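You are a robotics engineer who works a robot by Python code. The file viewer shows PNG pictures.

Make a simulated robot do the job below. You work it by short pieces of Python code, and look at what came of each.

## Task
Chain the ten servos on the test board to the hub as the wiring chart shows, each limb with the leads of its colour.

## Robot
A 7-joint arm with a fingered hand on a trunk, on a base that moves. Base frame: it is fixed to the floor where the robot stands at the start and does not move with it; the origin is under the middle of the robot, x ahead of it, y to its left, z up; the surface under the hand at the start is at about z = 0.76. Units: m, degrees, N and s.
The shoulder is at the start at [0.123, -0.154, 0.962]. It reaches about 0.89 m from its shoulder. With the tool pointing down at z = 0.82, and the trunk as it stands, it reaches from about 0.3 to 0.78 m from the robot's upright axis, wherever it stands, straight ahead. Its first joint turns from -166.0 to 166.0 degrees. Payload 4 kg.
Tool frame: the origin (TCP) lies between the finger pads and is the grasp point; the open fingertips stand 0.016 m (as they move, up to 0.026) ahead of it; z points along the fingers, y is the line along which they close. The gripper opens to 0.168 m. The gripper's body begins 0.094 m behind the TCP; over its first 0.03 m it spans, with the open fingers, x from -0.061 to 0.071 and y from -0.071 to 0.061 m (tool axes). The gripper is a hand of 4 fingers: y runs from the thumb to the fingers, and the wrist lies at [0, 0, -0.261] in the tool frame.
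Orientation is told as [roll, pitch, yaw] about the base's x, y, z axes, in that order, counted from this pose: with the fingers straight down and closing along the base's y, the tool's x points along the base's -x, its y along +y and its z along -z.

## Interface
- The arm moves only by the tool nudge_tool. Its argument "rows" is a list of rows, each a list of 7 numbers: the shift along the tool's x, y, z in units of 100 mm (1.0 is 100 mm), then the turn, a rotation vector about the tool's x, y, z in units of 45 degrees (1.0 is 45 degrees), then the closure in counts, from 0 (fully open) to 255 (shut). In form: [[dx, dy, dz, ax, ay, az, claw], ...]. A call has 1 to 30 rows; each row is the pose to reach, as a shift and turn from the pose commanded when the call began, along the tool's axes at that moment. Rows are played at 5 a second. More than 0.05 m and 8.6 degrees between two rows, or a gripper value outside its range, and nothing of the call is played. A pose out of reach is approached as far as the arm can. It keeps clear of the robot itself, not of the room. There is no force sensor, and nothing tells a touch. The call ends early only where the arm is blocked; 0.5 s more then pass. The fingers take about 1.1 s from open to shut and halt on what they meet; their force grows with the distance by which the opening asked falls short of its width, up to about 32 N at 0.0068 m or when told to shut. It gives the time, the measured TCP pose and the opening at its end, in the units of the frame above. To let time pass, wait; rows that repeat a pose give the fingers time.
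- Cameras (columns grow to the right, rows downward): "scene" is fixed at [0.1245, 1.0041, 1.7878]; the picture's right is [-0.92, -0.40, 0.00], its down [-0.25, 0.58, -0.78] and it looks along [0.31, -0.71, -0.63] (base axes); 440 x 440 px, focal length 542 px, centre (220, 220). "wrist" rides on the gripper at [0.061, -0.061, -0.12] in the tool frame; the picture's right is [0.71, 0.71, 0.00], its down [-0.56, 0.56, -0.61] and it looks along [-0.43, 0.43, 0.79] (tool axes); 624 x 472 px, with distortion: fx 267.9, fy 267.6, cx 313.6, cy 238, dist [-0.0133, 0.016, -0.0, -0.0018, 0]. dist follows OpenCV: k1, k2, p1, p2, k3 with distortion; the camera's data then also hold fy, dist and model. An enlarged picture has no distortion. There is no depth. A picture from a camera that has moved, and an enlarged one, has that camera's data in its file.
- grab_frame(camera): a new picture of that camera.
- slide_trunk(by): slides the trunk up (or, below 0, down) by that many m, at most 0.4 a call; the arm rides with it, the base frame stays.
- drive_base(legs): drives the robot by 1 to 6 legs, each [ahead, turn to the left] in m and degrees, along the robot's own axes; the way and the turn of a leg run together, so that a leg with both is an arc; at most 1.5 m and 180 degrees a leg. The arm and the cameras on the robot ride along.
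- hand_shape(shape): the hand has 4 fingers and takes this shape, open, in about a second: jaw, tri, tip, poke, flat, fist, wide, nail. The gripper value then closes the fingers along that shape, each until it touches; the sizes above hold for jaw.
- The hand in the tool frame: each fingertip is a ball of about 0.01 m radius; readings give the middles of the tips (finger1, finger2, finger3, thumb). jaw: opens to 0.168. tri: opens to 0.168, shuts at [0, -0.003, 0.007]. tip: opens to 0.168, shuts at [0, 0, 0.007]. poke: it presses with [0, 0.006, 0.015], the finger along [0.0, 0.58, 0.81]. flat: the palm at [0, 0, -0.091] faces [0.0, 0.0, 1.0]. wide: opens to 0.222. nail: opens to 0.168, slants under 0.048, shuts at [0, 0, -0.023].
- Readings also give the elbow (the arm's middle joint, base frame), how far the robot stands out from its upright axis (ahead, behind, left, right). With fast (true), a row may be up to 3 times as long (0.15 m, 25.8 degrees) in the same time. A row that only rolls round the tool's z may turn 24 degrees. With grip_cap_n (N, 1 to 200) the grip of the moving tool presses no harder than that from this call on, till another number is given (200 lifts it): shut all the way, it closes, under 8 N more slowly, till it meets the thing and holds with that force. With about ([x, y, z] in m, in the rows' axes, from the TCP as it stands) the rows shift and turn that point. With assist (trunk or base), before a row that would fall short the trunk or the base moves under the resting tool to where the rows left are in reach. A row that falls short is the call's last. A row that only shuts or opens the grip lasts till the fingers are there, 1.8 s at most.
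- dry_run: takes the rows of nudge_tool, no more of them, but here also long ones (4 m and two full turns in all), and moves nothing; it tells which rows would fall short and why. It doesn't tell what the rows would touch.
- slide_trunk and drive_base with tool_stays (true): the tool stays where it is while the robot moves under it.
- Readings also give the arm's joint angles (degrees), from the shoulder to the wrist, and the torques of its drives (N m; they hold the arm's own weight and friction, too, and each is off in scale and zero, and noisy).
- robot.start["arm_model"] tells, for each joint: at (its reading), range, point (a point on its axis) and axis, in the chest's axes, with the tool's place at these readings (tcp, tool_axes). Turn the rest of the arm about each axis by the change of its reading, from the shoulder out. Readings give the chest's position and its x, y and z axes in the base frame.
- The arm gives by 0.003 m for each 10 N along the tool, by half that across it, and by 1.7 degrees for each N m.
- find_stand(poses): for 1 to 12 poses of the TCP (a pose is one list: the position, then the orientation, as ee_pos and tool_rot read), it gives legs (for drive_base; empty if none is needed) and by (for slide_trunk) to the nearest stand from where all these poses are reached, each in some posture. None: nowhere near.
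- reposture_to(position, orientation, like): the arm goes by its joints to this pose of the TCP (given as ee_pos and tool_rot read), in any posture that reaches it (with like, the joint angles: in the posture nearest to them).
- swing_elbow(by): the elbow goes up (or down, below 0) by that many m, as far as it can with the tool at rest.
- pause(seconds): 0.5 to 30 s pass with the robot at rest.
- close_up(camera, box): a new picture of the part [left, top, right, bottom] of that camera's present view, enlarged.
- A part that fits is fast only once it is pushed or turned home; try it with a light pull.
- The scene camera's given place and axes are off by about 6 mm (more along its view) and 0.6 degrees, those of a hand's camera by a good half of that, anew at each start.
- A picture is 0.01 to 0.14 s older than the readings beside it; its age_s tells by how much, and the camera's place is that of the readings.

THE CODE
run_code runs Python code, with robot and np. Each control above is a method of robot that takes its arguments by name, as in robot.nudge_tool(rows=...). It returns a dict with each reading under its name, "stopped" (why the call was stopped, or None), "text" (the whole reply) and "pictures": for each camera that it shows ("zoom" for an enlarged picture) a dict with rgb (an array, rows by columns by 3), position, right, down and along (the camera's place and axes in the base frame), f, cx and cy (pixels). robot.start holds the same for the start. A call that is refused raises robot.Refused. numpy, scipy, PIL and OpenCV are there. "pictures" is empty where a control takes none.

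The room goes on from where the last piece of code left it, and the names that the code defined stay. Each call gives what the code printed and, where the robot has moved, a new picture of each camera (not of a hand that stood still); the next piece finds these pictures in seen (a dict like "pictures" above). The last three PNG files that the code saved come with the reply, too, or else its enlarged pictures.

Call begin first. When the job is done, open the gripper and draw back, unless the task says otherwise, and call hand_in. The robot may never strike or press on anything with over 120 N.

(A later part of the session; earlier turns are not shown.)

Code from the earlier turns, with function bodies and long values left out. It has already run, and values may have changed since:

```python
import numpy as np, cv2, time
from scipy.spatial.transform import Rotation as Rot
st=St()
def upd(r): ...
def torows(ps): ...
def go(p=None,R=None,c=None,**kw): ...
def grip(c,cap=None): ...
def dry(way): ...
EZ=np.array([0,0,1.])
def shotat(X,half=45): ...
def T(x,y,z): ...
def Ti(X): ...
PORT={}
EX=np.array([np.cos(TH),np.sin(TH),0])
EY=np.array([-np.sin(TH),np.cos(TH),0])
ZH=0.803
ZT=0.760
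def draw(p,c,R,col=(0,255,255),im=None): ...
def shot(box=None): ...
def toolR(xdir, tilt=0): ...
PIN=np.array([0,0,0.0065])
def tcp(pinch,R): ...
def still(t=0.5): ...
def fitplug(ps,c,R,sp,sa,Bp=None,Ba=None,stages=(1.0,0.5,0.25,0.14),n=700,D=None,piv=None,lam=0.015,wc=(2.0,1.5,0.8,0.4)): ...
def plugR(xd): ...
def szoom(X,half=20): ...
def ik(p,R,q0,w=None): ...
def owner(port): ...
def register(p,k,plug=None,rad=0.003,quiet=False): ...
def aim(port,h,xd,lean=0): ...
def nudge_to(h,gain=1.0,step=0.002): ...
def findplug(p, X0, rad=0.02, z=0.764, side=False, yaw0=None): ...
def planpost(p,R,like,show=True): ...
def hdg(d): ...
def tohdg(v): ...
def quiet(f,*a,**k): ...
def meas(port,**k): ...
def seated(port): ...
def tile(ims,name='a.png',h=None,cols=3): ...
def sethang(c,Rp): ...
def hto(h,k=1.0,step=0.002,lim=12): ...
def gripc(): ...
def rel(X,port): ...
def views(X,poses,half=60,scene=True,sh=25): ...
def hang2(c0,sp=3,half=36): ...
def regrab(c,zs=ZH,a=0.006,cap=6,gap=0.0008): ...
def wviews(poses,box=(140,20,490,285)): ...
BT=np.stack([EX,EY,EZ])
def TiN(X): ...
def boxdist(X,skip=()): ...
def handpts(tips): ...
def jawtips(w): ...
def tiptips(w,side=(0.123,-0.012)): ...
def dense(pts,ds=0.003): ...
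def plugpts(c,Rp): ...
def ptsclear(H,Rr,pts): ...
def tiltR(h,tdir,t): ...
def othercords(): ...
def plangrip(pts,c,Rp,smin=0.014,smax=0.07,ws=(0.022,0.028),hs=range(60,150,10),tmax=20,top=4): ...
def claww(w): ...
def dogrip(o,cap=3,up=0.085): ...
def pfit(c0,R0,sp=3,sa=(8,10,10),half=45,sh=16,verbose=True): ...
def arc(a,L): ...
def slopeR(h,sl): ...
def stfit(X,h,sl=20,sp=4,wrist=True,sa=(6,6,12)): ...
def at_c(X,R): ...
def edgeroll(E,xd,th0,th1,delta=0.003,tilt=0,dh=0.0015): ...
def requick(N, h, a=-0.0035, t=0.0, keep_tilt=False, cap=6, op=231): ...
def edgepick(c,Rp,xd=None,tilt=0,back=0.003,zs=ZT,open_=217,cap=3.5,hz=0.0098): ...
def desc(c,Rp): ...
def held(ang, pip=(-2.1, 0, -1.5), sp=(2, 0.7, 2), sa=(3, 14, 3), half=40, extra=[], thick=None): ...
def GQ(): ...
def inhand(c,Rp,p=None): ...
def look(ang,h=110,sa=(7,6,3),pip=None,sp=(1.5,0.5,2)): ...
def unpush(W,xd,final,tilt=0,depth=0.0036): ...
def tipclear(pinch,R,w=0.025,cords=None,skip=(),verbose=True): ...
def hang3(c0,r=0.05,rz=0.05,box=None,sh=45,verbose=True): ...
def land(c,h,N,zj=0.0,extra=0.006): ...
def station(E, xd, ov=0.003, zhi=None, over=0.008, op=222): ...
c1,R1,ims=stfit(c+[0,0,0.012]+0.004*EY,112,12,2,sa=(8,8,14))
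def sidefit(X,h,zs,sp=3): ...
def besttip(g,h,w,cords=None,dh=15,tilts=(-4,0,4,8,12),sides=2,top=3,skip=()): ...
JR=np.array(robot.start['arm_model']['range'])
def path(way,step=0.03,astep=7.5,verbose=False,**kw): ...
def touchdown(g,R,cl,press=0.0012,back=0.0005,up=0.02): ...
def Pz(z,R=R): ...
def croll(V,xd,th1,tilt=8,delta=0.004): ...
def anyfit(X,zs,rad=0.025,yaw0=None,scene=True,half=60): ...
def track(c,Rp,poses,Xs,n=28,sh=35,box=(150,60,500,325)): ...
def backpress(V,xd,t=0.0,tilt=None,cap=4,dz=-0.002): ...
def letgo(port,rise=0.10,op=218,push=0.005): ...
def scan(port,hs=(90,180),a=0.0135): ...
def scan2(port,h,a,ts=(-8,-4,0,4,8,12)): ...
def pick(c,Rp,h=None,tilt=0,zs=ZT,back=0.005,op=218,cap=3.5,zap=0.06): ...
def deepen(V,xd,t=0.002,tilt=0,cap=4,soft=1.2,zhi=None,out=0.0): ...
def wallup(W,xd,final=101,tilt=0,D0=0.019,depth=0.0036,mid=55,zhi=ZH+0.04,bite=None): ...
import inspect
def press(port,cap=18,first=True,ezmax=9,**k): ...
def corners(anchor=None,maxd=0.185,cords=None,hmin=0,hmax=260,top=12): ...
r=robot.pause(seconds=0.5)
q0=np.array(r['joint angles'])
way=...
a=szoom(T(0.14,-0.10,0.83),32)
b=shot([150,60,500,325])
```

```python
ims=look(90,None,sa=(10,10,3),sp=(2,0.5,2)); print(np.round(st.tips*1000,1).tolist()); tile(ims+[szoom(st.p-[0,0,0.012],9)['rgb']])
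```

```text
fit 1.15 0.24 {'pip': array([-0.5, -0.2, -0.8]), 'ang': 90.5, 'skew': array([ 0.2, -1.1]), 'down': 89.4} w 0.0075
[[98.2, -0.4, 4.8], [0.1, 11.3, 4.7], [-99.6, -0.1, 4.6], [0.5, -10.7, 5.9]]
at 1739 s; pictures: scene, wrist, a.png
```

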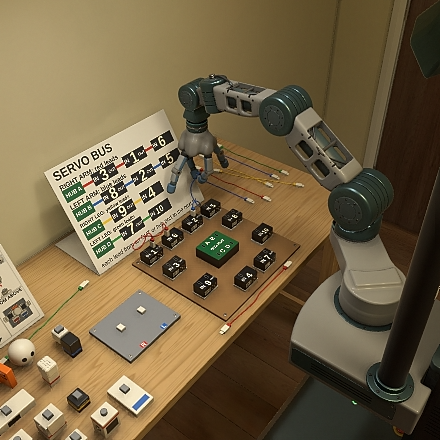

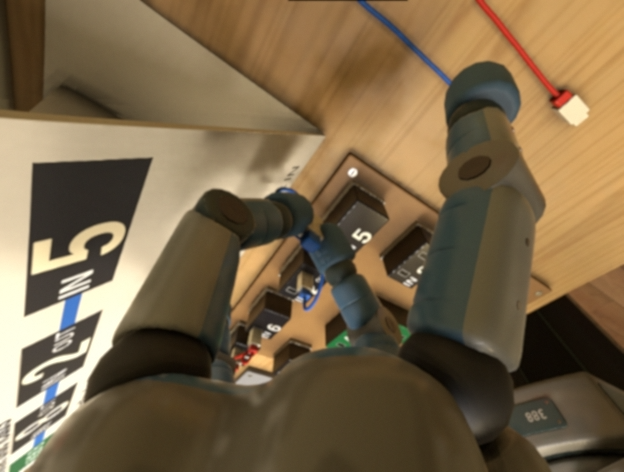

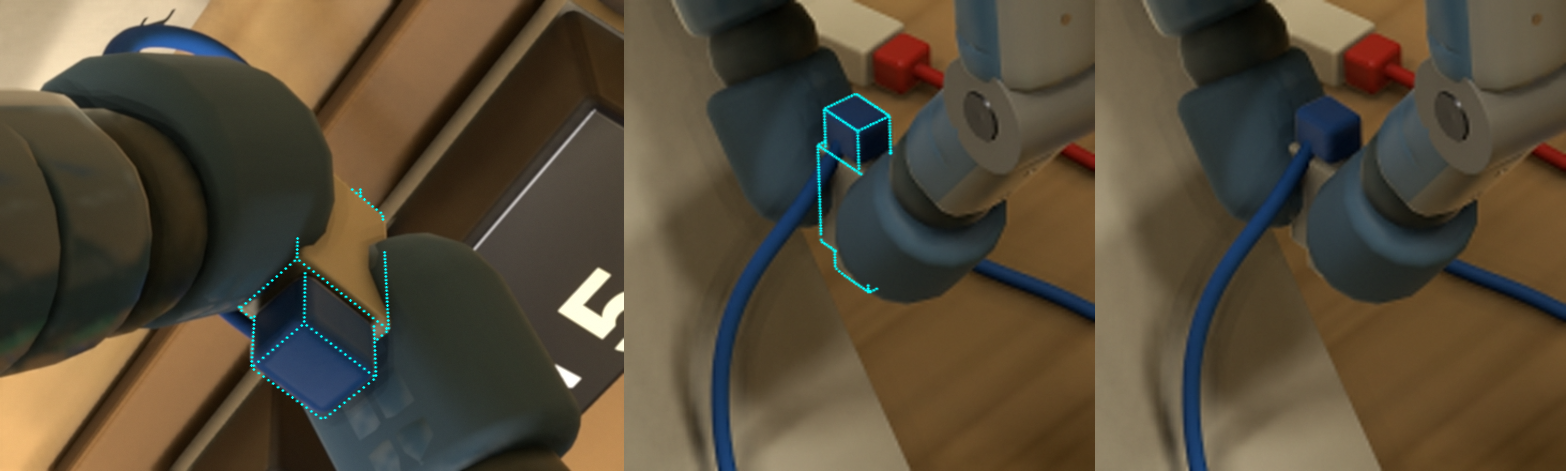

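```python
pp,R=aim('5i',0.014,hdg(264)); print(tohdg(R[:,0]),Ti(pp))
path([(T(0.165,-0.125,0.85),toolR(hdg(259)),255,0.006),(pp+[0,0,0.003],toolR(hdg(261)),255,0.005),(pp,R,255,0.004)],astep=3); still(); print(st.r['joint angles'])
ims=meas('5i'); tile(ims+[szoom(T(0.14,-0.09,0.82),24)['rgb']])
```

```text
-97.12910741540533 [ 0.1317 -0.1107  0.841 ]
  JOINTS [  57.   -60.1   42.7   74.4    0.9   63.  -170.1]
[57.0, -60.1, 42.7, 74.5, 0.9, 62.9, -170.0]
  tip [-0.3  0.9 13. ] lean [0.  0.1] yaw -6.7 pip [-1.2 -0.2 -0.4] ang 90.5 cc 0.27 err [1.  2.2 0.2]
at 1743 s; pictures: scene, wrist, a.png
```

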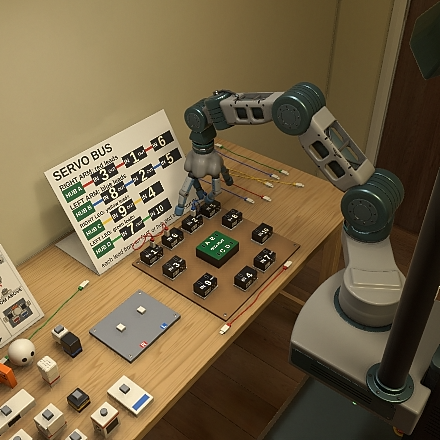

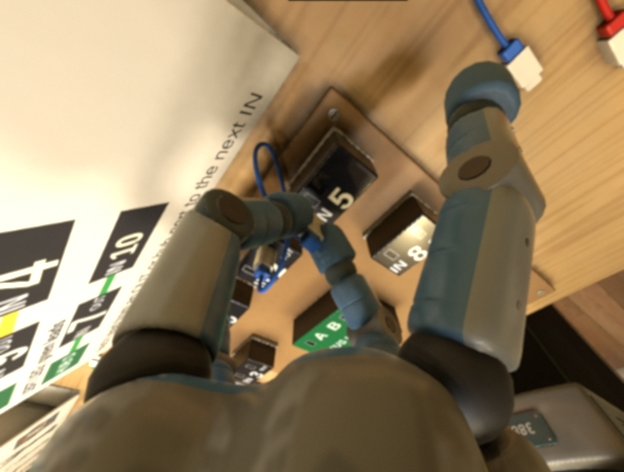

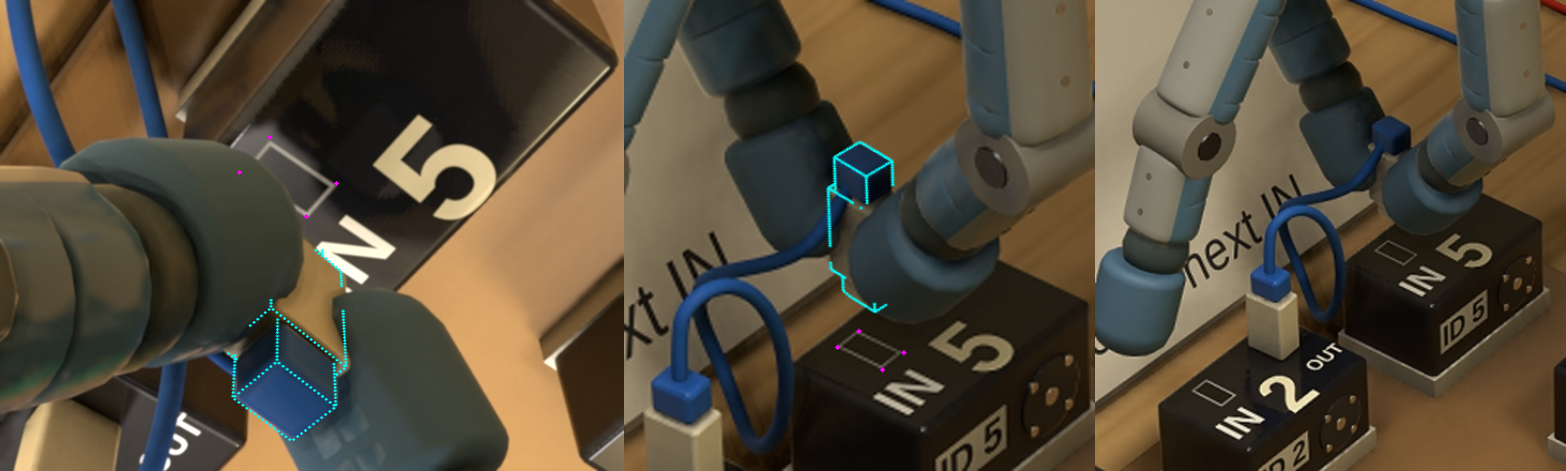

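```python
R1=Rot.from_rotvec(np.radians(4)*EZ).as_matrix()@st.cR
go(None,R1,astep=1); still(); print(st.r['joint angles'],tohdg(st.R[:,0])%360,np.round(BT@(st.p-st.cp)*1000,1),st.r['text'][:200])
ims=meas('5i'); tile(ims)
```

```text
JOINTS [  75.2  -80.5   57.4   49.8    2.    72.9 -172.9]
[75.1, -80.4, 57.3, 49.9, 1.7, 72.9, -172.7] 266.7097519267118 [-0.7  1.2 -1.1] time: 1744.6
ee_pos: [0.6566, -0.1288, 0.8399]
tool_rot: [0.1, 0.5, 71.3]
grip_width: 0.0075
shape: tip
fingertips: [[0.0982, -0.0004, 0.0048], [0.0001, 0.0113, 0.0047], [-0.0996, -0.0001, 0.0046], [0
  tip [-0.5  0.7 13.5] lean [0.1 0.7] yaw -2.1 pip [-0.5 -0.5 -0.8] ang 91.2 cc 0.27 err [-0.3  1.4 -1.1]
at 1745 s; pictures: scene, wrist, a.png
```

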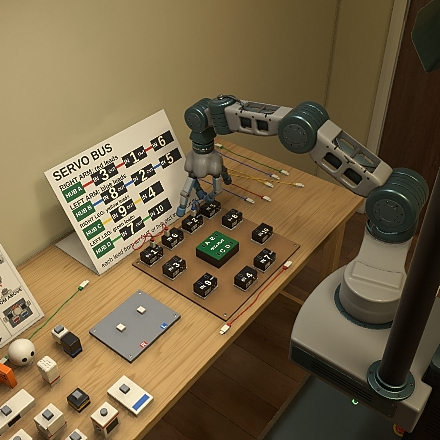

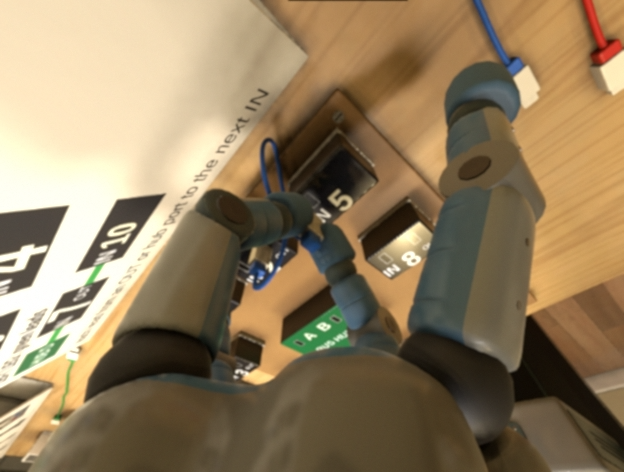

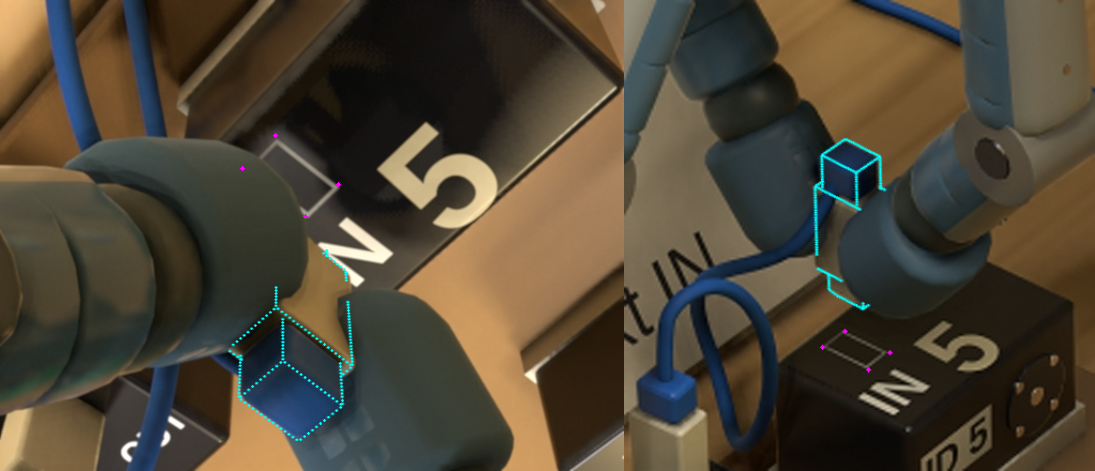

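```python
quiet(nudge_to,4.0); meas('5i'); quiet(nudge_to,1.2); ims=meas('5i')
if np.hypot(*st.e[:2])>0.6: quiet(nudge_to,1.0,0.8); ims=meas('5i')
print(st.r['joint angles']); tile(ims)
```

```text
tip [-1.   0.1  4.1] lean [-0.3  0.1] yaw -1.9 pip [-0.5 -0.3 -0.8] ang 90.6 cc 0.3 err [ 0.7  1.9 -0. ]
  tip [ 0.7 -0.2  2. ] lean [-0.6 -0.7] yaw -2.6 pip [-0.3 -0.5 -1. ] ang 89.8 cc 0.24 err [-0.7  1.6  0.2]
  tip [ 0.6 -0.4  0.9] lean [0.5 0.4] yaw -2.8 pip [-0.3 -0.8 -0.9] ang 91.0 cc 0.22 err [-0.4 -1.2 -0.1]
[75.1, -80.3, 58.4, 50.4, 1.6, 71.2, -172.7]
at 1749 s; pictures: scene, wrist, a.png
```

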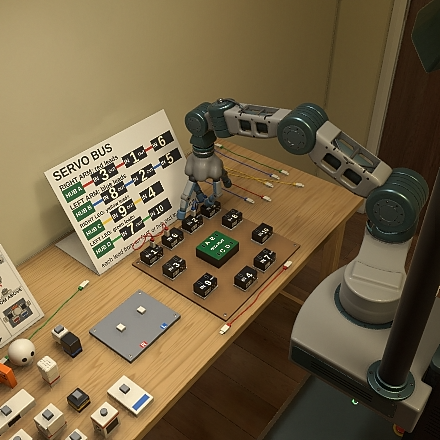

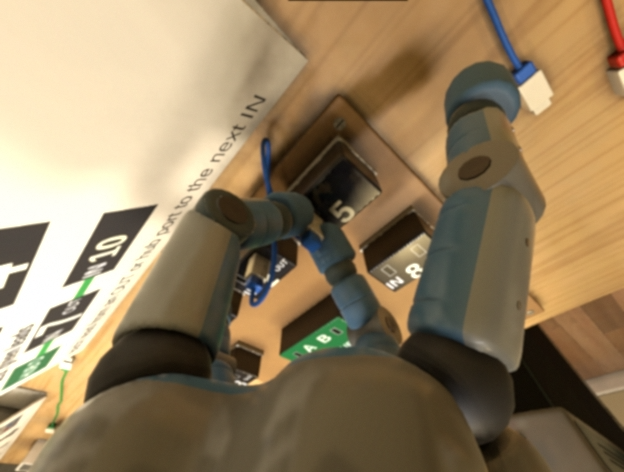

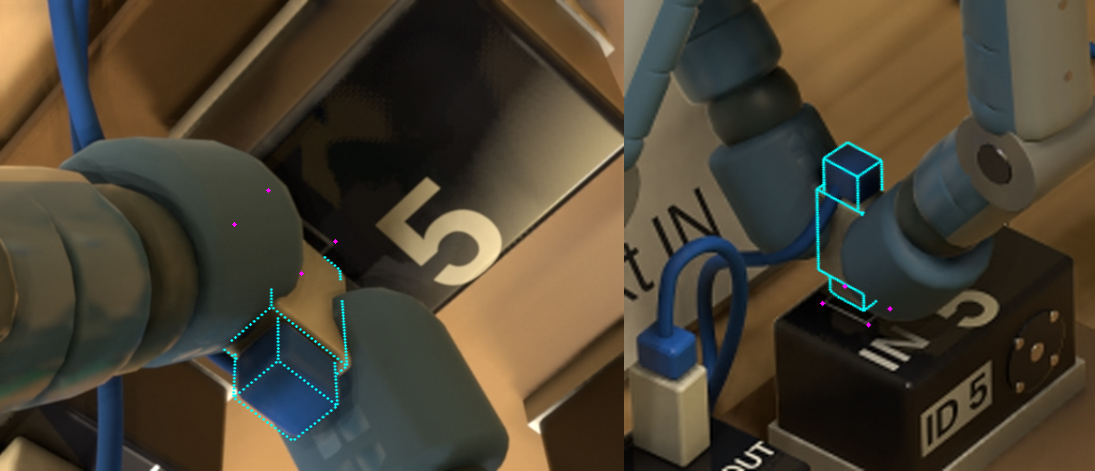

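```python
def press(port,cap=18,first=True,ezmax=8,**k):
    if first: quiet(nudge_to,-2.2,0.6)
    grip(255,cap=cap); still(); ims=meas(port,**k); a0=st.d['pip'][0]
    gx,gy=(1,0.5) if st.thick else (0.5,1)
    for i in range(9):
        lat=np.clip(st.lean,-4,4)*np.pi/180*0.018*0.8
        go(st.cp+lat[0]*EX*gx+lat[1]*EY*gy-[0,0,0.002]); still(); ims=meas(port,**k); ez=(st.p-st.cp)[2]*1000
        hp=(st.p+st.R@PIN)[2]-ZH
        if st.e[2]<-6.4 or ez>ezmax or np.abs(st.lean).max()>11 or st.d['pip'][0]>a0+2.5 or hp<0.0118: break
    print('  pinch height',round(hp*1000,1),'w',st.w)
    return ims
ims=press('5i',cap=16); tile(ims)
```

```text
tip [-0.4 -0.  -1.6] lean [1.1 0.1] yaw -2.9 pip [ 0.3 -0.4 -0.7] ang 90.7 cc 0.16 err [-0.5  0.5  0.5]
  JOINTS [  75.2  -80.4   58.7   50.7    1.5   70.5 -172.5]
  tip [-0.2  0.1 -2.3] lean [ 1.3 -0.1] yaw -3.3 pip [ 1.  -0.6 -0.9] ang 90.5 cc 0.15 err [-0.4  0.   0.4]
  JOINTS [  75.2  -80.4   58.8   50.8    1.5   70.3 -172.5]
  tip [-0.1 -0.2 -3. ] lean [ 0.9 -1.2] yaw -4.0 pip [ 0.7 -0.4 -0.7] ang 89.4 cc 0.16 err [-0.2  1.   2.4]
  JOINTS [  75.1  -80.2   59.    50.7    1.5   70.3 -172.6]
  tip [ 0.2 -0.4 -3.5] lean [ 0.9 -0.6] yaw -5.3 pip [ 1.2 -0.6 -0.8] ang 89.9 cc 0.14 err [-0.5  0.6  3.1]
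  JOINTS [  75.1  -80.3   59.    50.8    1.5   70.2 -172.5]
  tip [ 0.1 -0.3 -4.1] lean [ 0.9 -1.8] yaw -5.3 pip [ 1.1 -0.2 -0.8] ang 88.7 cc 0.19 err [0.8 1.2 5. ]
  JOINTS [  75.   -80.1   59.2   50.8    1.5   70.  -172.6]
  tip [ 0.2 -0.1 -6.4] lean [ 0.6 -0.8] yaw -5.4 pip [ 1.2 -0.5 -0.8] ang 89.7 cc 0.08 err [-1.1  1.3  4.4]
  pinch height 9.3 w 0.0086
at 1756 s; pictures: scene, wrist, a.png
```

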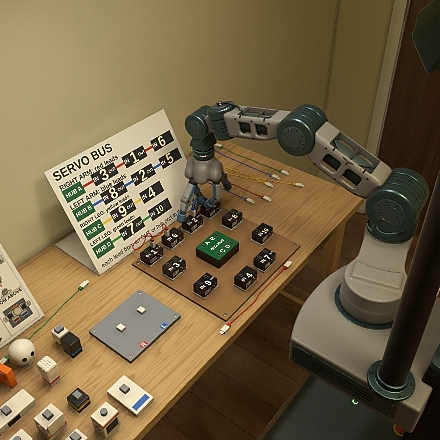

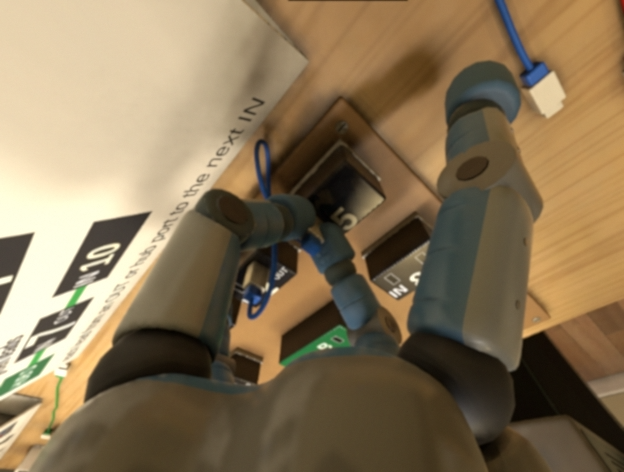

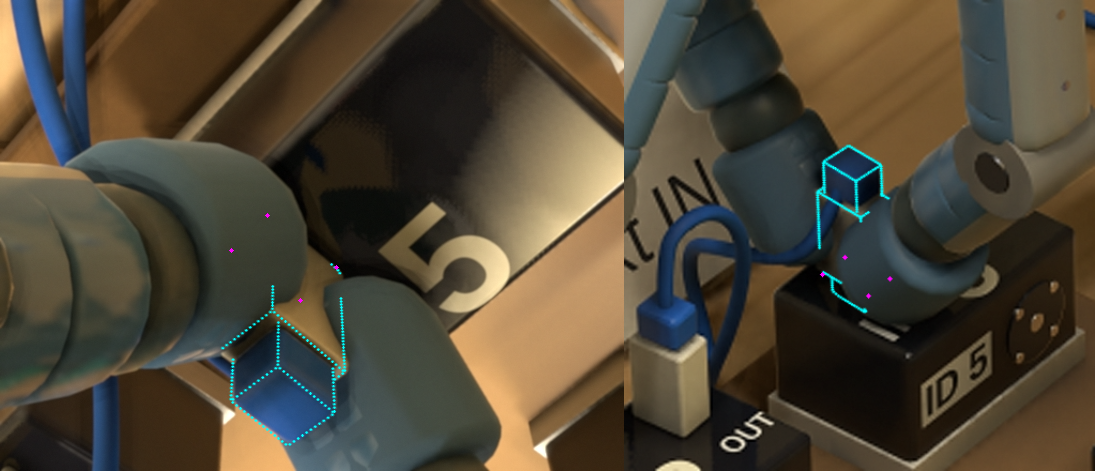

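```python
def unload():
    ez=(st.p-st.cp)[2]
    if ez>0.0012: go(st.cp+[0,0,ez-0.0008],step=0.002); still()
def standfit(port,dz=0.0,spz=1.5,h=90):
    z=szoom(PORT[port]+[0,0,0.014],12); c0=PORT[port]+[0,0,0.010+dz]; w=register(shotat(c0+[0,0,0.003],45),owner(port),(c0,plugR(hdg(h))),quiet=True)
    c,Rp,s_,x=fitplug([z,w],c0,plugR(hdg(h)),[0.6,0.6,spz],[4,5,5],piv=np.array([0.013,0,0])); st.fit=s_
    print('  stand tip',np.round((Ti(c+0.017*Rp[:,0])-Ti(PORT[port]))*1000,1),'rot',np.round(x[3:],1),'fit',round(s_,2),round(st.cc,2)); return c,Rp,[draw(w,c,Rp),draw(z,c,Rp)]
def rehold(port,a=0.0052,op=231,R=None,cap=10):
    h=90 if (st.R[:,0]@EY)>0 else 270; dz=(st.e[2]+7)/1000
    unload(); p0=st.cp.copy(); up=PORT[port][2]+0.010+dz+a-(st.p+st.R@PIN)[2]
    path([(None,None,238),(None,R,op),(None,None,op),(p0+[0,0,up],None,op,0.003)]); still()
    c,Rp,ims=standfit(port,dz,h=h); err=st.p-st.cp
    go(tcp(c-a*Rp[:,0],st.cR)-0.7*err,step=0.002); still(); grip(255,cap=cap); still(0.7); sethang(c,Rp); print('  w',st.w); return ims
ims=rehold('5i'); ims+=press('5i',cap=20,first=False,ezmax=6); tile(ims,cols=4)
```

```text
JOINTS [  77.   -82.2   62.3   46.9    1.5   70.9 -172.6]
  JOINTS [  75.8  -80.9   59.9   49.6    1.5   70.5 -172.6]
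  stand tip [-0.8  0.1 -6.5] rot [ 1.8  1.6 -3.2] fit 1.37 0.46
  JOINTS [  75.8  -80.8   59.8   49.6    1.5   70.6 -172.7]
  w 0.0055
  tip [-1.   0.3 -6.5] lean [-0.5  1.9] yaw -1.8 pip [-4.4  0.2  0.5] ang 92.4 cc 0.41 err [-1.5  0.4 -1.2]
  JOINTS [  75.9  -81.    59.8   49.8    1.5   70.3 -172.7]
  tip [-0.8 -0.1 -6.6] lean [ 0.4 -0.9] yaw -2.3 pip [-3.4 -0.   0.1] ang 89.6 cc 0.42 err [-1.1  2.  -0.2]
  pinch height 13.7 w 0.0062
at 1765 s; pictures: scene, wrist, a.png
```

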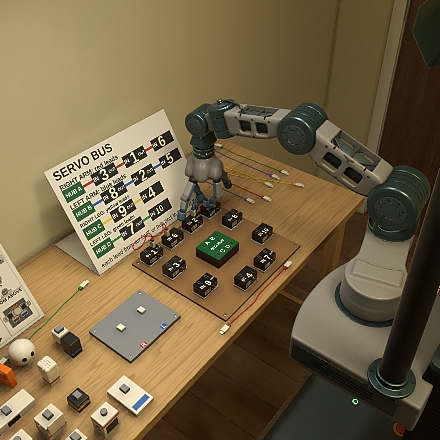

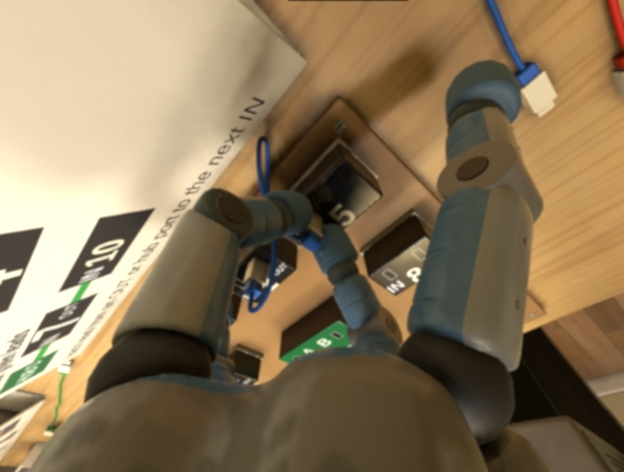

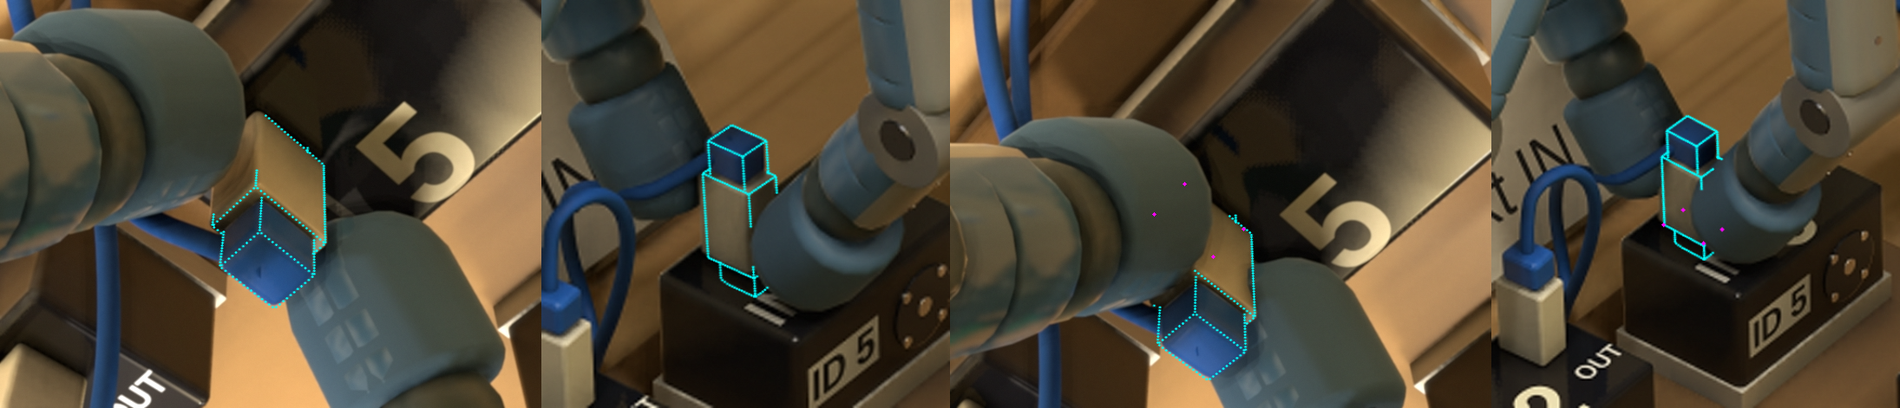

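```python
go(st.cp-[0,0,0.003],step=0.0015); still(); meas('5i')
ims=letgo('5i',rise=0.09,op=222,push=0.0055)
go(T(0.06,-0.09,0.95),toolR(hdg(200)),step=0.015); go(T(0.04,-0.10,0.95),toolR(hdg(140)),step=0.015); still(); print(st.r['joint angles'])
ims=seated('5i')+seated('2o'); tile(ims+[szoom(T(0.14,-0.07,0.81),26)['rgb'],shot([150,60,500,325])['rgb']],cols=4)
```

```text
JOINTS [  75.7  -80.8   60.    49.8    1.6   70.2 -172.7]
  tip [-0.5 -0.2 -7. ] lean [ 0.9 -0.9] yaw -2.5 pip [-3.5  0.4  0.3] ang 89.7 cc 0.36 err [-0.3  0.5  2.1]
  JOINTS [  75.7  -80.8   60.1   49.8    1.6   69.9 -172.7]
  tip [-0.3 -0.2 -7.5] lean [ 0.1 -0.8] yaw -3.2 pip [-3.4  0.4  0.5] ang 89.7 cc 0.35 err [-0.2 -0.3  5.4]
  JOINTS [  75.6  -80.6   59.9   50.     1.5   70.1 -172.7]
 unloaded [ 0.8 -0.   1.8]
  JOINTS [  74.7  -79.8   57.3   50.     1.7   72.7 -172.8]
5i seat dz -0.0 tilt [-0.2 -1.5  0.7] fit 1.35 0.76
[83.6, -91.0, 32.3, 70.5, -0.6, 77.1, -41.5]
5i seat dz -0.0 tilt [-0.  -1.9  1.6] fit 1.43 0.77
2o seat dz 0.1 tilt [-0.9 -1.3  0.8] fit 1.17 0.78
at 1778 s; pictures: scene, wrist, a.png
```

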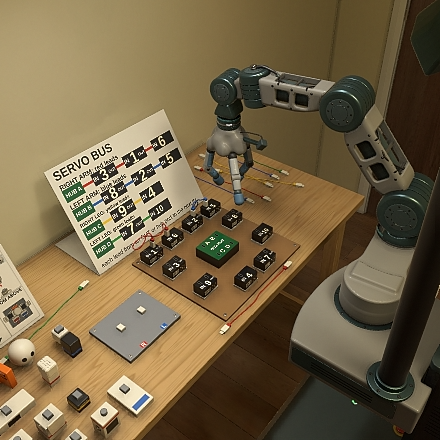

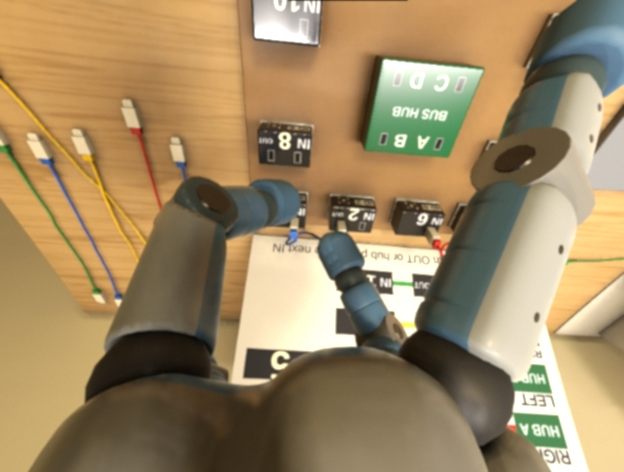

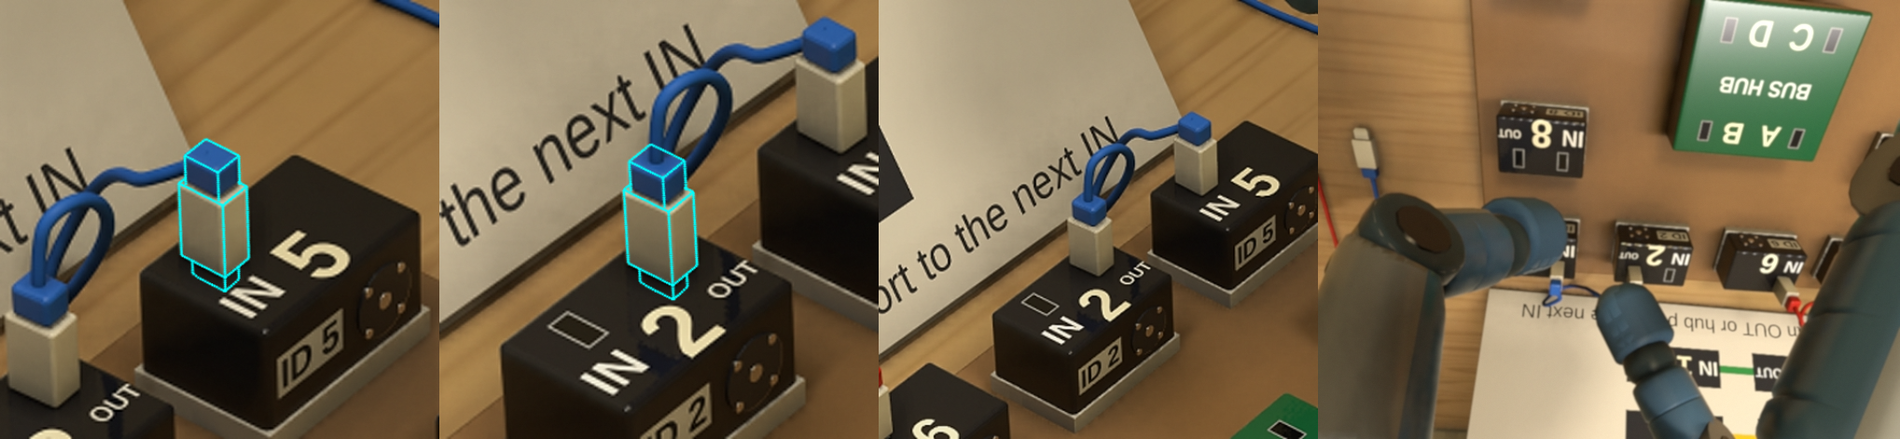

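```python
for cl in (218,228,236,242,246,250,253,255):
    grip(cl,cap=8); still(0.5); a=st.tips.copy(); still(1.5)
    print(cl,st.w,np.round(a[[0,2]][:,[0,2]]*1000,1).tolist(),np.round(st.tips[[0,2]][:,[0,2]]*1000,1).tolist(),np.round(st.tips[[1,3],1]*1000,1))
grip(218); still(); print(np.round(st.tips*1000,1).tolist())
```

```text
218 0.0233 [[123.7, -13.3], [-123.3, -11.9]] [[123.7, -13.3], [-123.3, -11.9]] [ 21.9 -21.6]
228 0.019 [[124.0, -13.1], [-123.7, -12.9]] [[124.2, -11.7], [-123.7, -12.9]] [ 18.1 -17.9]
236 0.0128 [[123.3, -11.8], [-122.8, -12.4]] [[124.3, -12.7], [-123.9, -11.6]] [ 15.9 -15.6]
242 0.0076 [[122.5, -10.6], [-121.6, -10.4]] [[124.8, -13.4], [-123.4, -13.2]] [ 13.5 -13.4]
246 0.0061 [[124.8, -13.4], [-123.4, -13.2]] [[124.8, -13.4], [-123.4, -13.2]] [ 12.4 -12.8]
250 0.0039 [[124.1, -11.8], [-124.3, -13.8]] [[124.1, -12.9], [-124.3, -13.8]] [ 10.7 -10.7]
253 0.0002 [[111.7, -4.8], [-112.6, -4.5]] [[96.7, 4.7], [-98.3, 4.6]] [ 8.6 -5.9]
255 0.0002 [[96.7, 4.7], [-98.3, 4.6]] [[96.7, 4.7], [-98.3, 4.6]] [ 8.6 -5.9]
[[123.8, 0.2, -12.4], [0.3, 22.3, 6.7], [-123.6, 0.1, -12.1], [0.3, -22.2, 6.5]]
at 1807 s; pictures: scene, wrist
```

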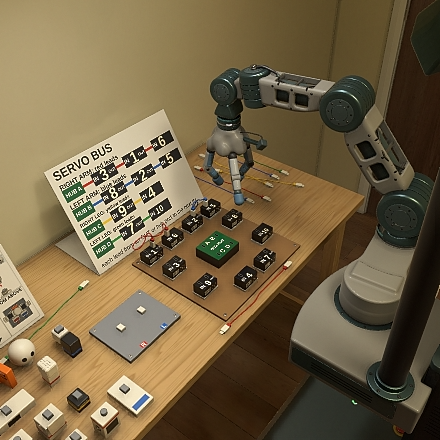

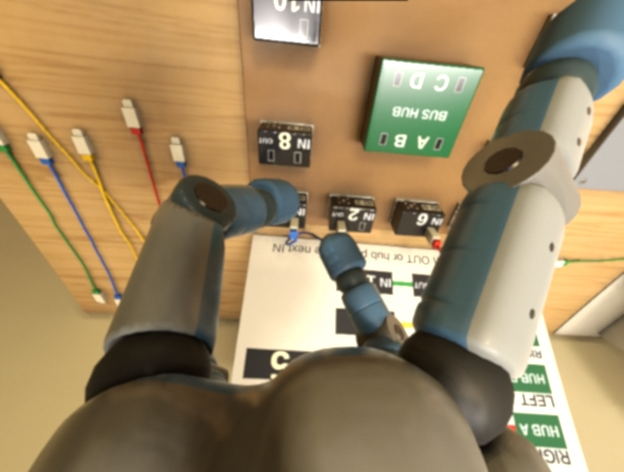

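```python
st.shut=250
_torows=torows
def torows(ps): return [list(r[:6])+[min(r[6],st.shut)] for r in _torows(ps)]
def grip(c,cap=None):
    kw={} if cap is None else dict(grip_cap_n=cap)
    r=robot.nudge_tool(rows=[[0,0,0,0,0,0,min(c,st.shut)]],**kw); upd(r); st.claw=c; return r
def pick(c,Rp,h=None,tilt=0,zs=ZT,back=0.005,op=218,cap=3.5,zap=0.06):
    R=toolR(Rp[:,0] if h is None else hdg(h),tilt); g=c-back*Rp[:,0]; g[2]=zs+0.0103
    go(tcp(g+[0,0,zap],R),R,op,step=0.015,astep=6)
    e=touchdown(g,R,op,press=0.0008,back=0.0004)
    path([(None,None,k) for k in (226,232,238,244,255)],grip_cap_n=cap); still(0.6); w0=st.w
    if st.w>0.0115: go(st.cp+[0,0,0.001]); still(0.6)
    e2=BT@(st.p-st.cp)*1000; sethang(c,Rp); go(st.cp+[0,0,0.012],step=0.004); still(); print('pick err',np.round(e,1),np.round(e2,1),'w',w0,st.w)
    assert 0.0012<st.w<0.0135,'grip failed'
    st.d=dict(pip=np.array([-back*1000,0,7.0]),ang=0)
go(T(0.10,-0.25,0.90),toolR(hdg(175)),218,step=0.02); still()
c,Rp,ims=anyfit(T(0.079,-0.251,ZT),ZT,scene=False,yaw0=tohdg(-EX)+np.degrees(np.arctan2(EX[1],EX[0])))
tile(ims+[shot()['rgb']]); print(st.r['joint angles'])
```

```text
plug [ 0.0722 -0.2496  0.7639] hdg 179.2 slope 7.4 width elev -9.7 normal elev 77.7
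  fit 2.21 3.19 side False
[76.6, -66.0, 46.3, 56.2, 1.2, 77.4, -96.2]
at 1810 s; pictures: scene, wrist, a.png
```

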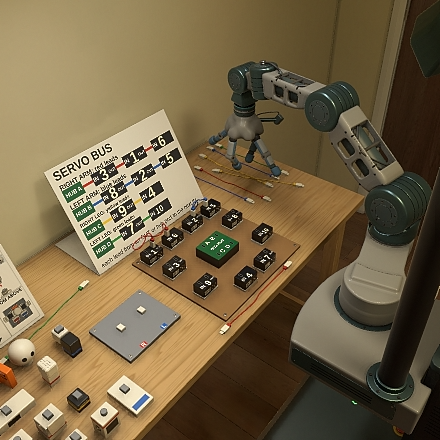

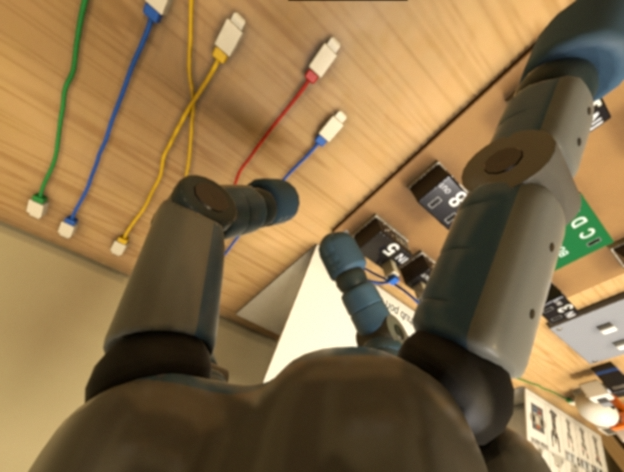

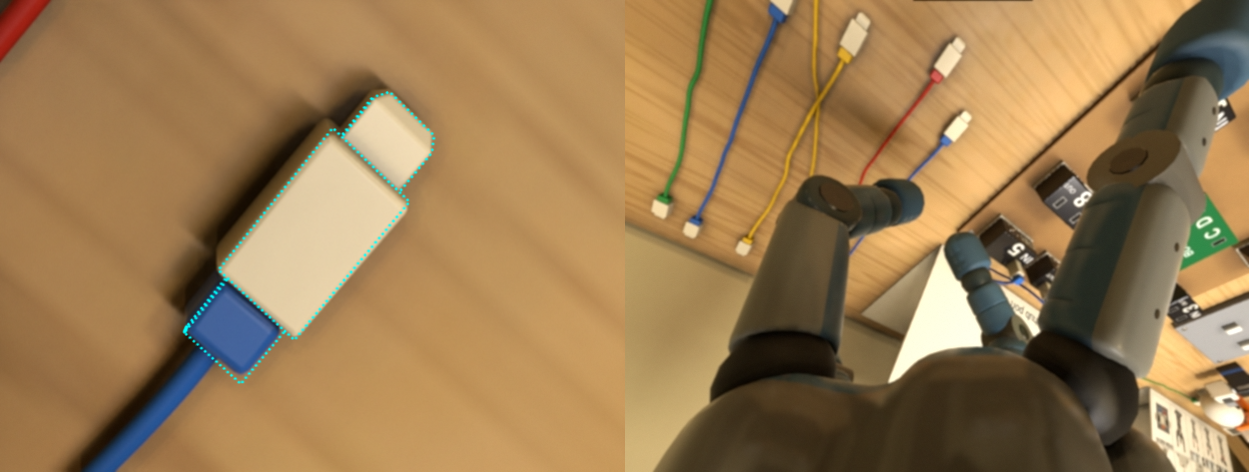

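```python
p=shotat(c,30); c,Rp=findplug(p,c,0.004,0.764,False,np.degrees(np.arctan2(Rp[1,0],Rp[0,0])))
assert st.fit>1.5
pick(c,Rp,zs=ZT); go(st.cp+[0,0,0.02],step=0.008); still()
pw,c1,R1,d=held(0,pip=(-5,0,7),sp=(1.5,0.5,1.5),sa=(5,8,3)); print(np.round(st.tips*1000,1).tolist()); tile([draw(p,c,Rp),draw(pw,c1,R1)])
```

```text
plug at [ 0.0721 -0.2501  0.7639] heading in table frame -179.8 fit 0.81 1.82 0.9
pick err [ 0.  -0.4  1.6] [-1.4  0.8 -0.2] w 0.0174 0.0164
Traceback (most recent call last):
  File "code245", line 3, in <module>
    pick(c,Rp,zs=ZT); go(st.cp+[0,0,0.02],step=0.008); still()
    ~~~~^^^^^^^^^^^^
  File "code244", line 14, in pick
    assert 0.0012<st.w<0.0135,'grip failed'
           ^^^^^^^^^^^^^^^^^^
AssertionError: grip failed
at 1821 s; pictures: scene, wrist, 2399_zoom.png
```

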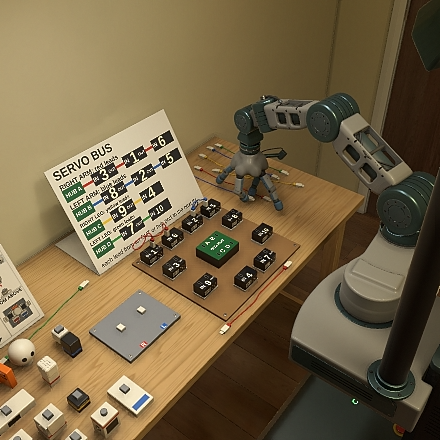

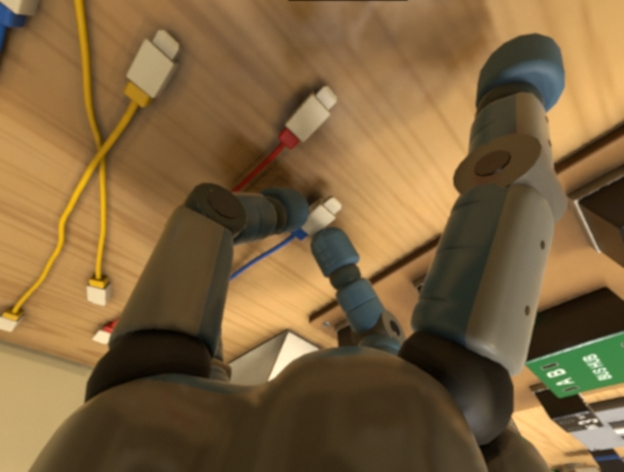

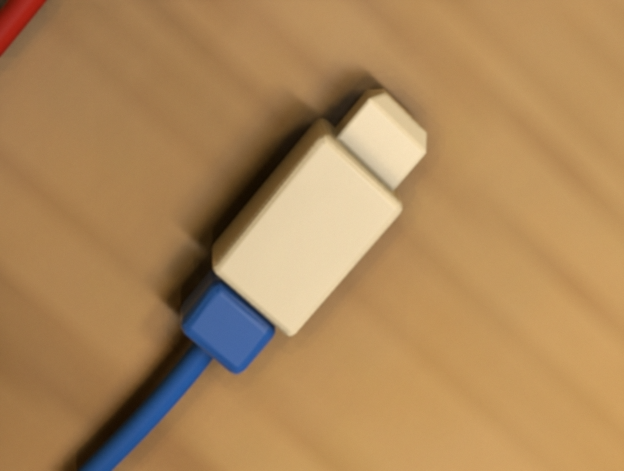

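```python
print(np.round(st.tips*1000,1).tolist(),st.w,Ti(st.p))
pw,c1,R1,d=held(0,pip=(-5,0,7),sp=(1.5,0.5,3),sa=(5,8,3)); z=szoom(st.p-[0,0,0.012],12); desc(c1,R1); tile([draw(pw,c1,R1),draw(z,c1,R1)])
```

```text
[[109.5, 0.2, -2.4], [0.3, 14.4, 4.4], [-109.9, -0.1, -1.8], [0.3, -13.1, 6.5]] 0.0164 [ 0.0766 -0.2486  0.7879]
fit 1.67 0.85 {'pip': array([-4.5,  0.1,  7.6]), 'ang': -0.2, 'skew': array([ 1. , -2.8]), 'down': -0.2} w 0.0164
 plug [ 0.072  -0.248   0.7743] hdg 179.3 slope -0.2 width elev -2.8 normal elev 87.2
at 1821 s; pictures: a.png
```

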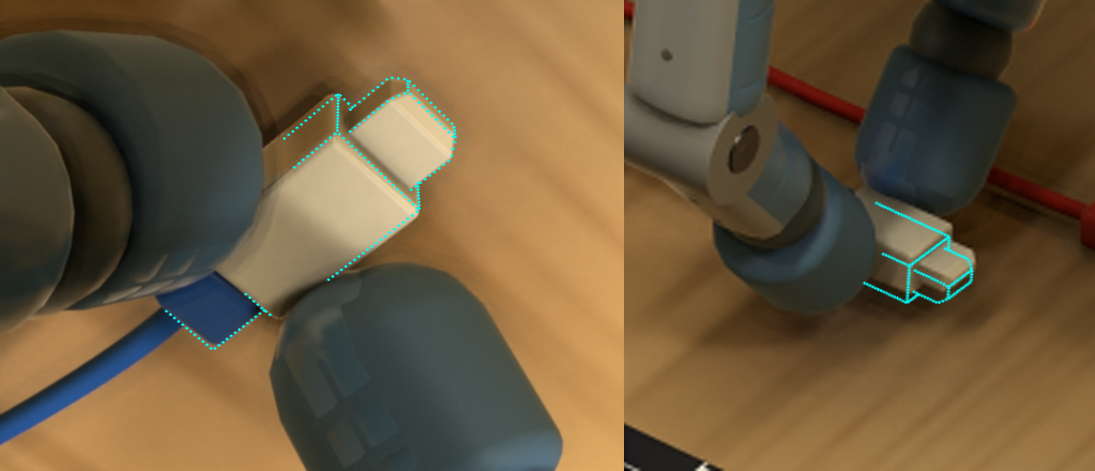

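```python
st.shut=255; grip(255,cap=3.5); still(0.8); print(np.round(st.tips*1000,1).tolist(),st.w)
go(st.cp+[0,0,0.01],step=0.005); still()
pw,c1,R1,d=held(0,pip=(-5,0,7),sp=(1.5,0.5,3),sa=(5,8,3)); tile([draw(pw,c1,R1)])
```

```text
[[109.5, 0.2, -2.4], [0.3, 14.4, 4.4], [-109.9, -0.1, -1.8], [0.3, -13.1, 6.5]] 0.0164
fit 1.45 0.83 {'pip': array([-4.7,  0.4,  7.2]), 'ang': -2.1, 'skew': array([0.6, 0.6]), 'down': -2.1} w 0.016
at 1823 s; pictures: scene, wrist, a.png
```

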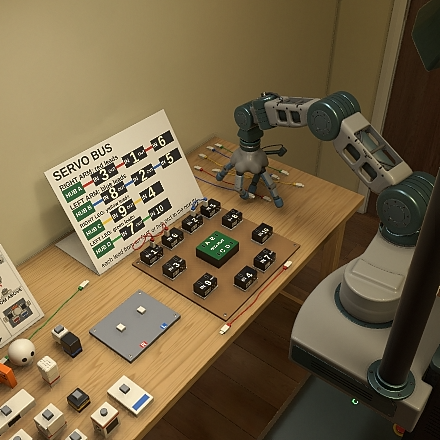

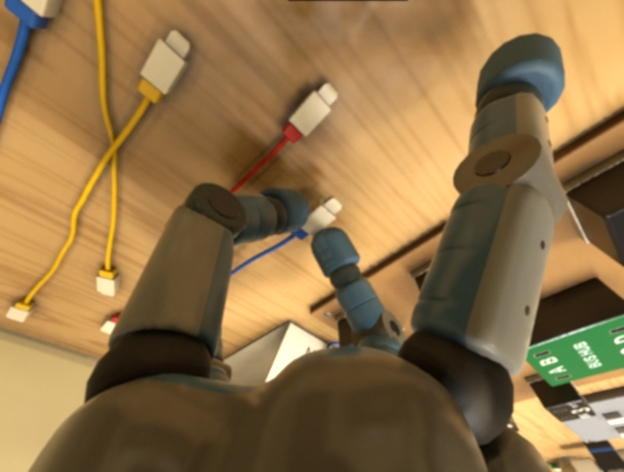

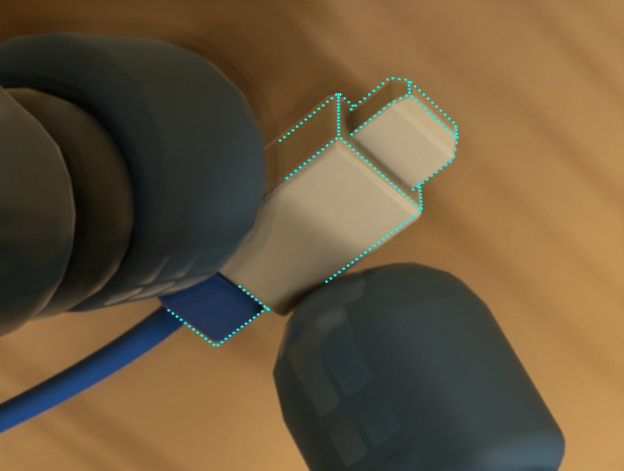

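```python
V10=T(-0.0788,-0.1519,ZH)
path([(T(0.04,-0.24,0.84),None,255,0.008),(T(-0.06,-0.19,0.85),toolR(hdg(205)),255,0.01)],astep=5); still(); print(st.w)
z=deepen(V10,hdg(225),t=0.001,zhi=0.85)
go(st.cp+[0,0,0.02],step=0.005); still()
ims=look(0,None,pip=(-4.6,0,0),sp=(1.5,0.5,2.5),sa=(7,10,3)); print(np.round(st.tips*1000,1).tolist()); tile([z['rgb']]+ims)
```

```text
0.0001
Traceback (most recent call last):
  File "code248", line 3, in <module>
    z=deepen(V10,hdg(225),t=0.001,zhi=0.85)
  File "code203", line 13, in deepen
    w0=st.w; assert w0>0.001,'lost'
                    ^^^^^^^^
AssertionError: lost
at 1831 s; pictures: scene, wrist
```

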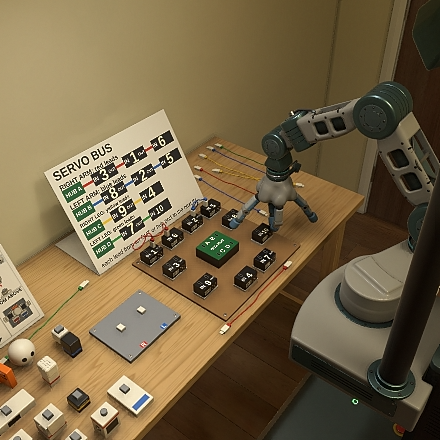

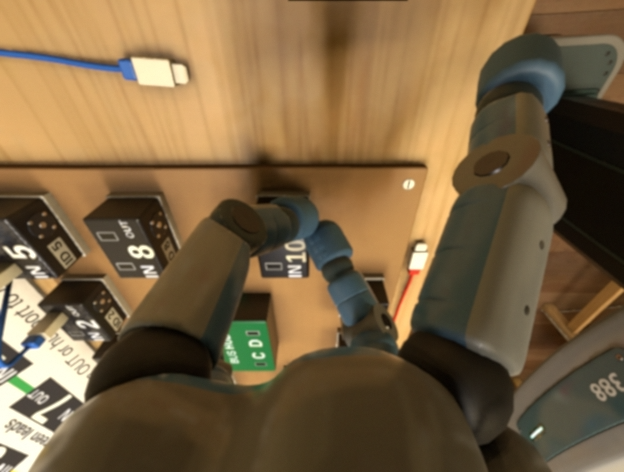

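```python
def pick(c,Rp,h=None,tilt=0,zs=ZT,back=0.005,op=218,cap=3.5,zap=0.06):
    R=toolR(Rp[:,0] if h is None else hdg(h),tilt); g=c-back*Rp[:,0]; g[2]=zs+0.0103
    go(tcp(g+[0,0,zap],R),R,op,step=0.015,astep=6)
    e=touchdown(g,R,op,press=0.0008,back=0.0004); grip(255,cap=cap); still(0.6); w0=st.w
    if st.w>0.0115: go(st.cp+[0,0,0.001]); still(0.6)
    e2=BT@(st.p-st.cp)*1000; sethang(c,Rp); go(st.cp+[0,0,0.012],step=0.004); still(); print('pick err',np.round(e,1),np.round(e2,1),'w',w0,st.w,np.round(st.tips[[1,3],1:]*1000,1).tolist())
    st.d=dict(pip=np.array([-back*1000,0,7.0]),ang=0)
    assert 0.0012<st.w<0.0125,'grip failed'
def lying(X,zs=ZT,rad=0.03,half=70):
    c,Rp=quiet(findplug,shotat(X,half),X,rad,zs+0.004); p=shotat(c,30)
    c,Rp=findplug(p,c,0.004,zs+0.004,False,np.degrees(np.arctan2(Rp[1,0],Rp[0,0]))); return c,Rp,[draw(p,c,Rp)]
go(st.cp+[0,0,0.06],step=0.015); go(T(0.01,-0.22,0.89),toolR(hdg(180)),218,step=0.02); still()
c,Rp,ims=lying(T(-0.015,-0.225,ZT),rad=0.04,half=90); tile(ims+[shot()['rgb']])
```

```text
plug at [ 0.0065 -0.2257  0.7639] heading in table frame 175.9 fit 0.78 1.9 0.85
at 1834 s; pictures: scene, wrist, a.png
```

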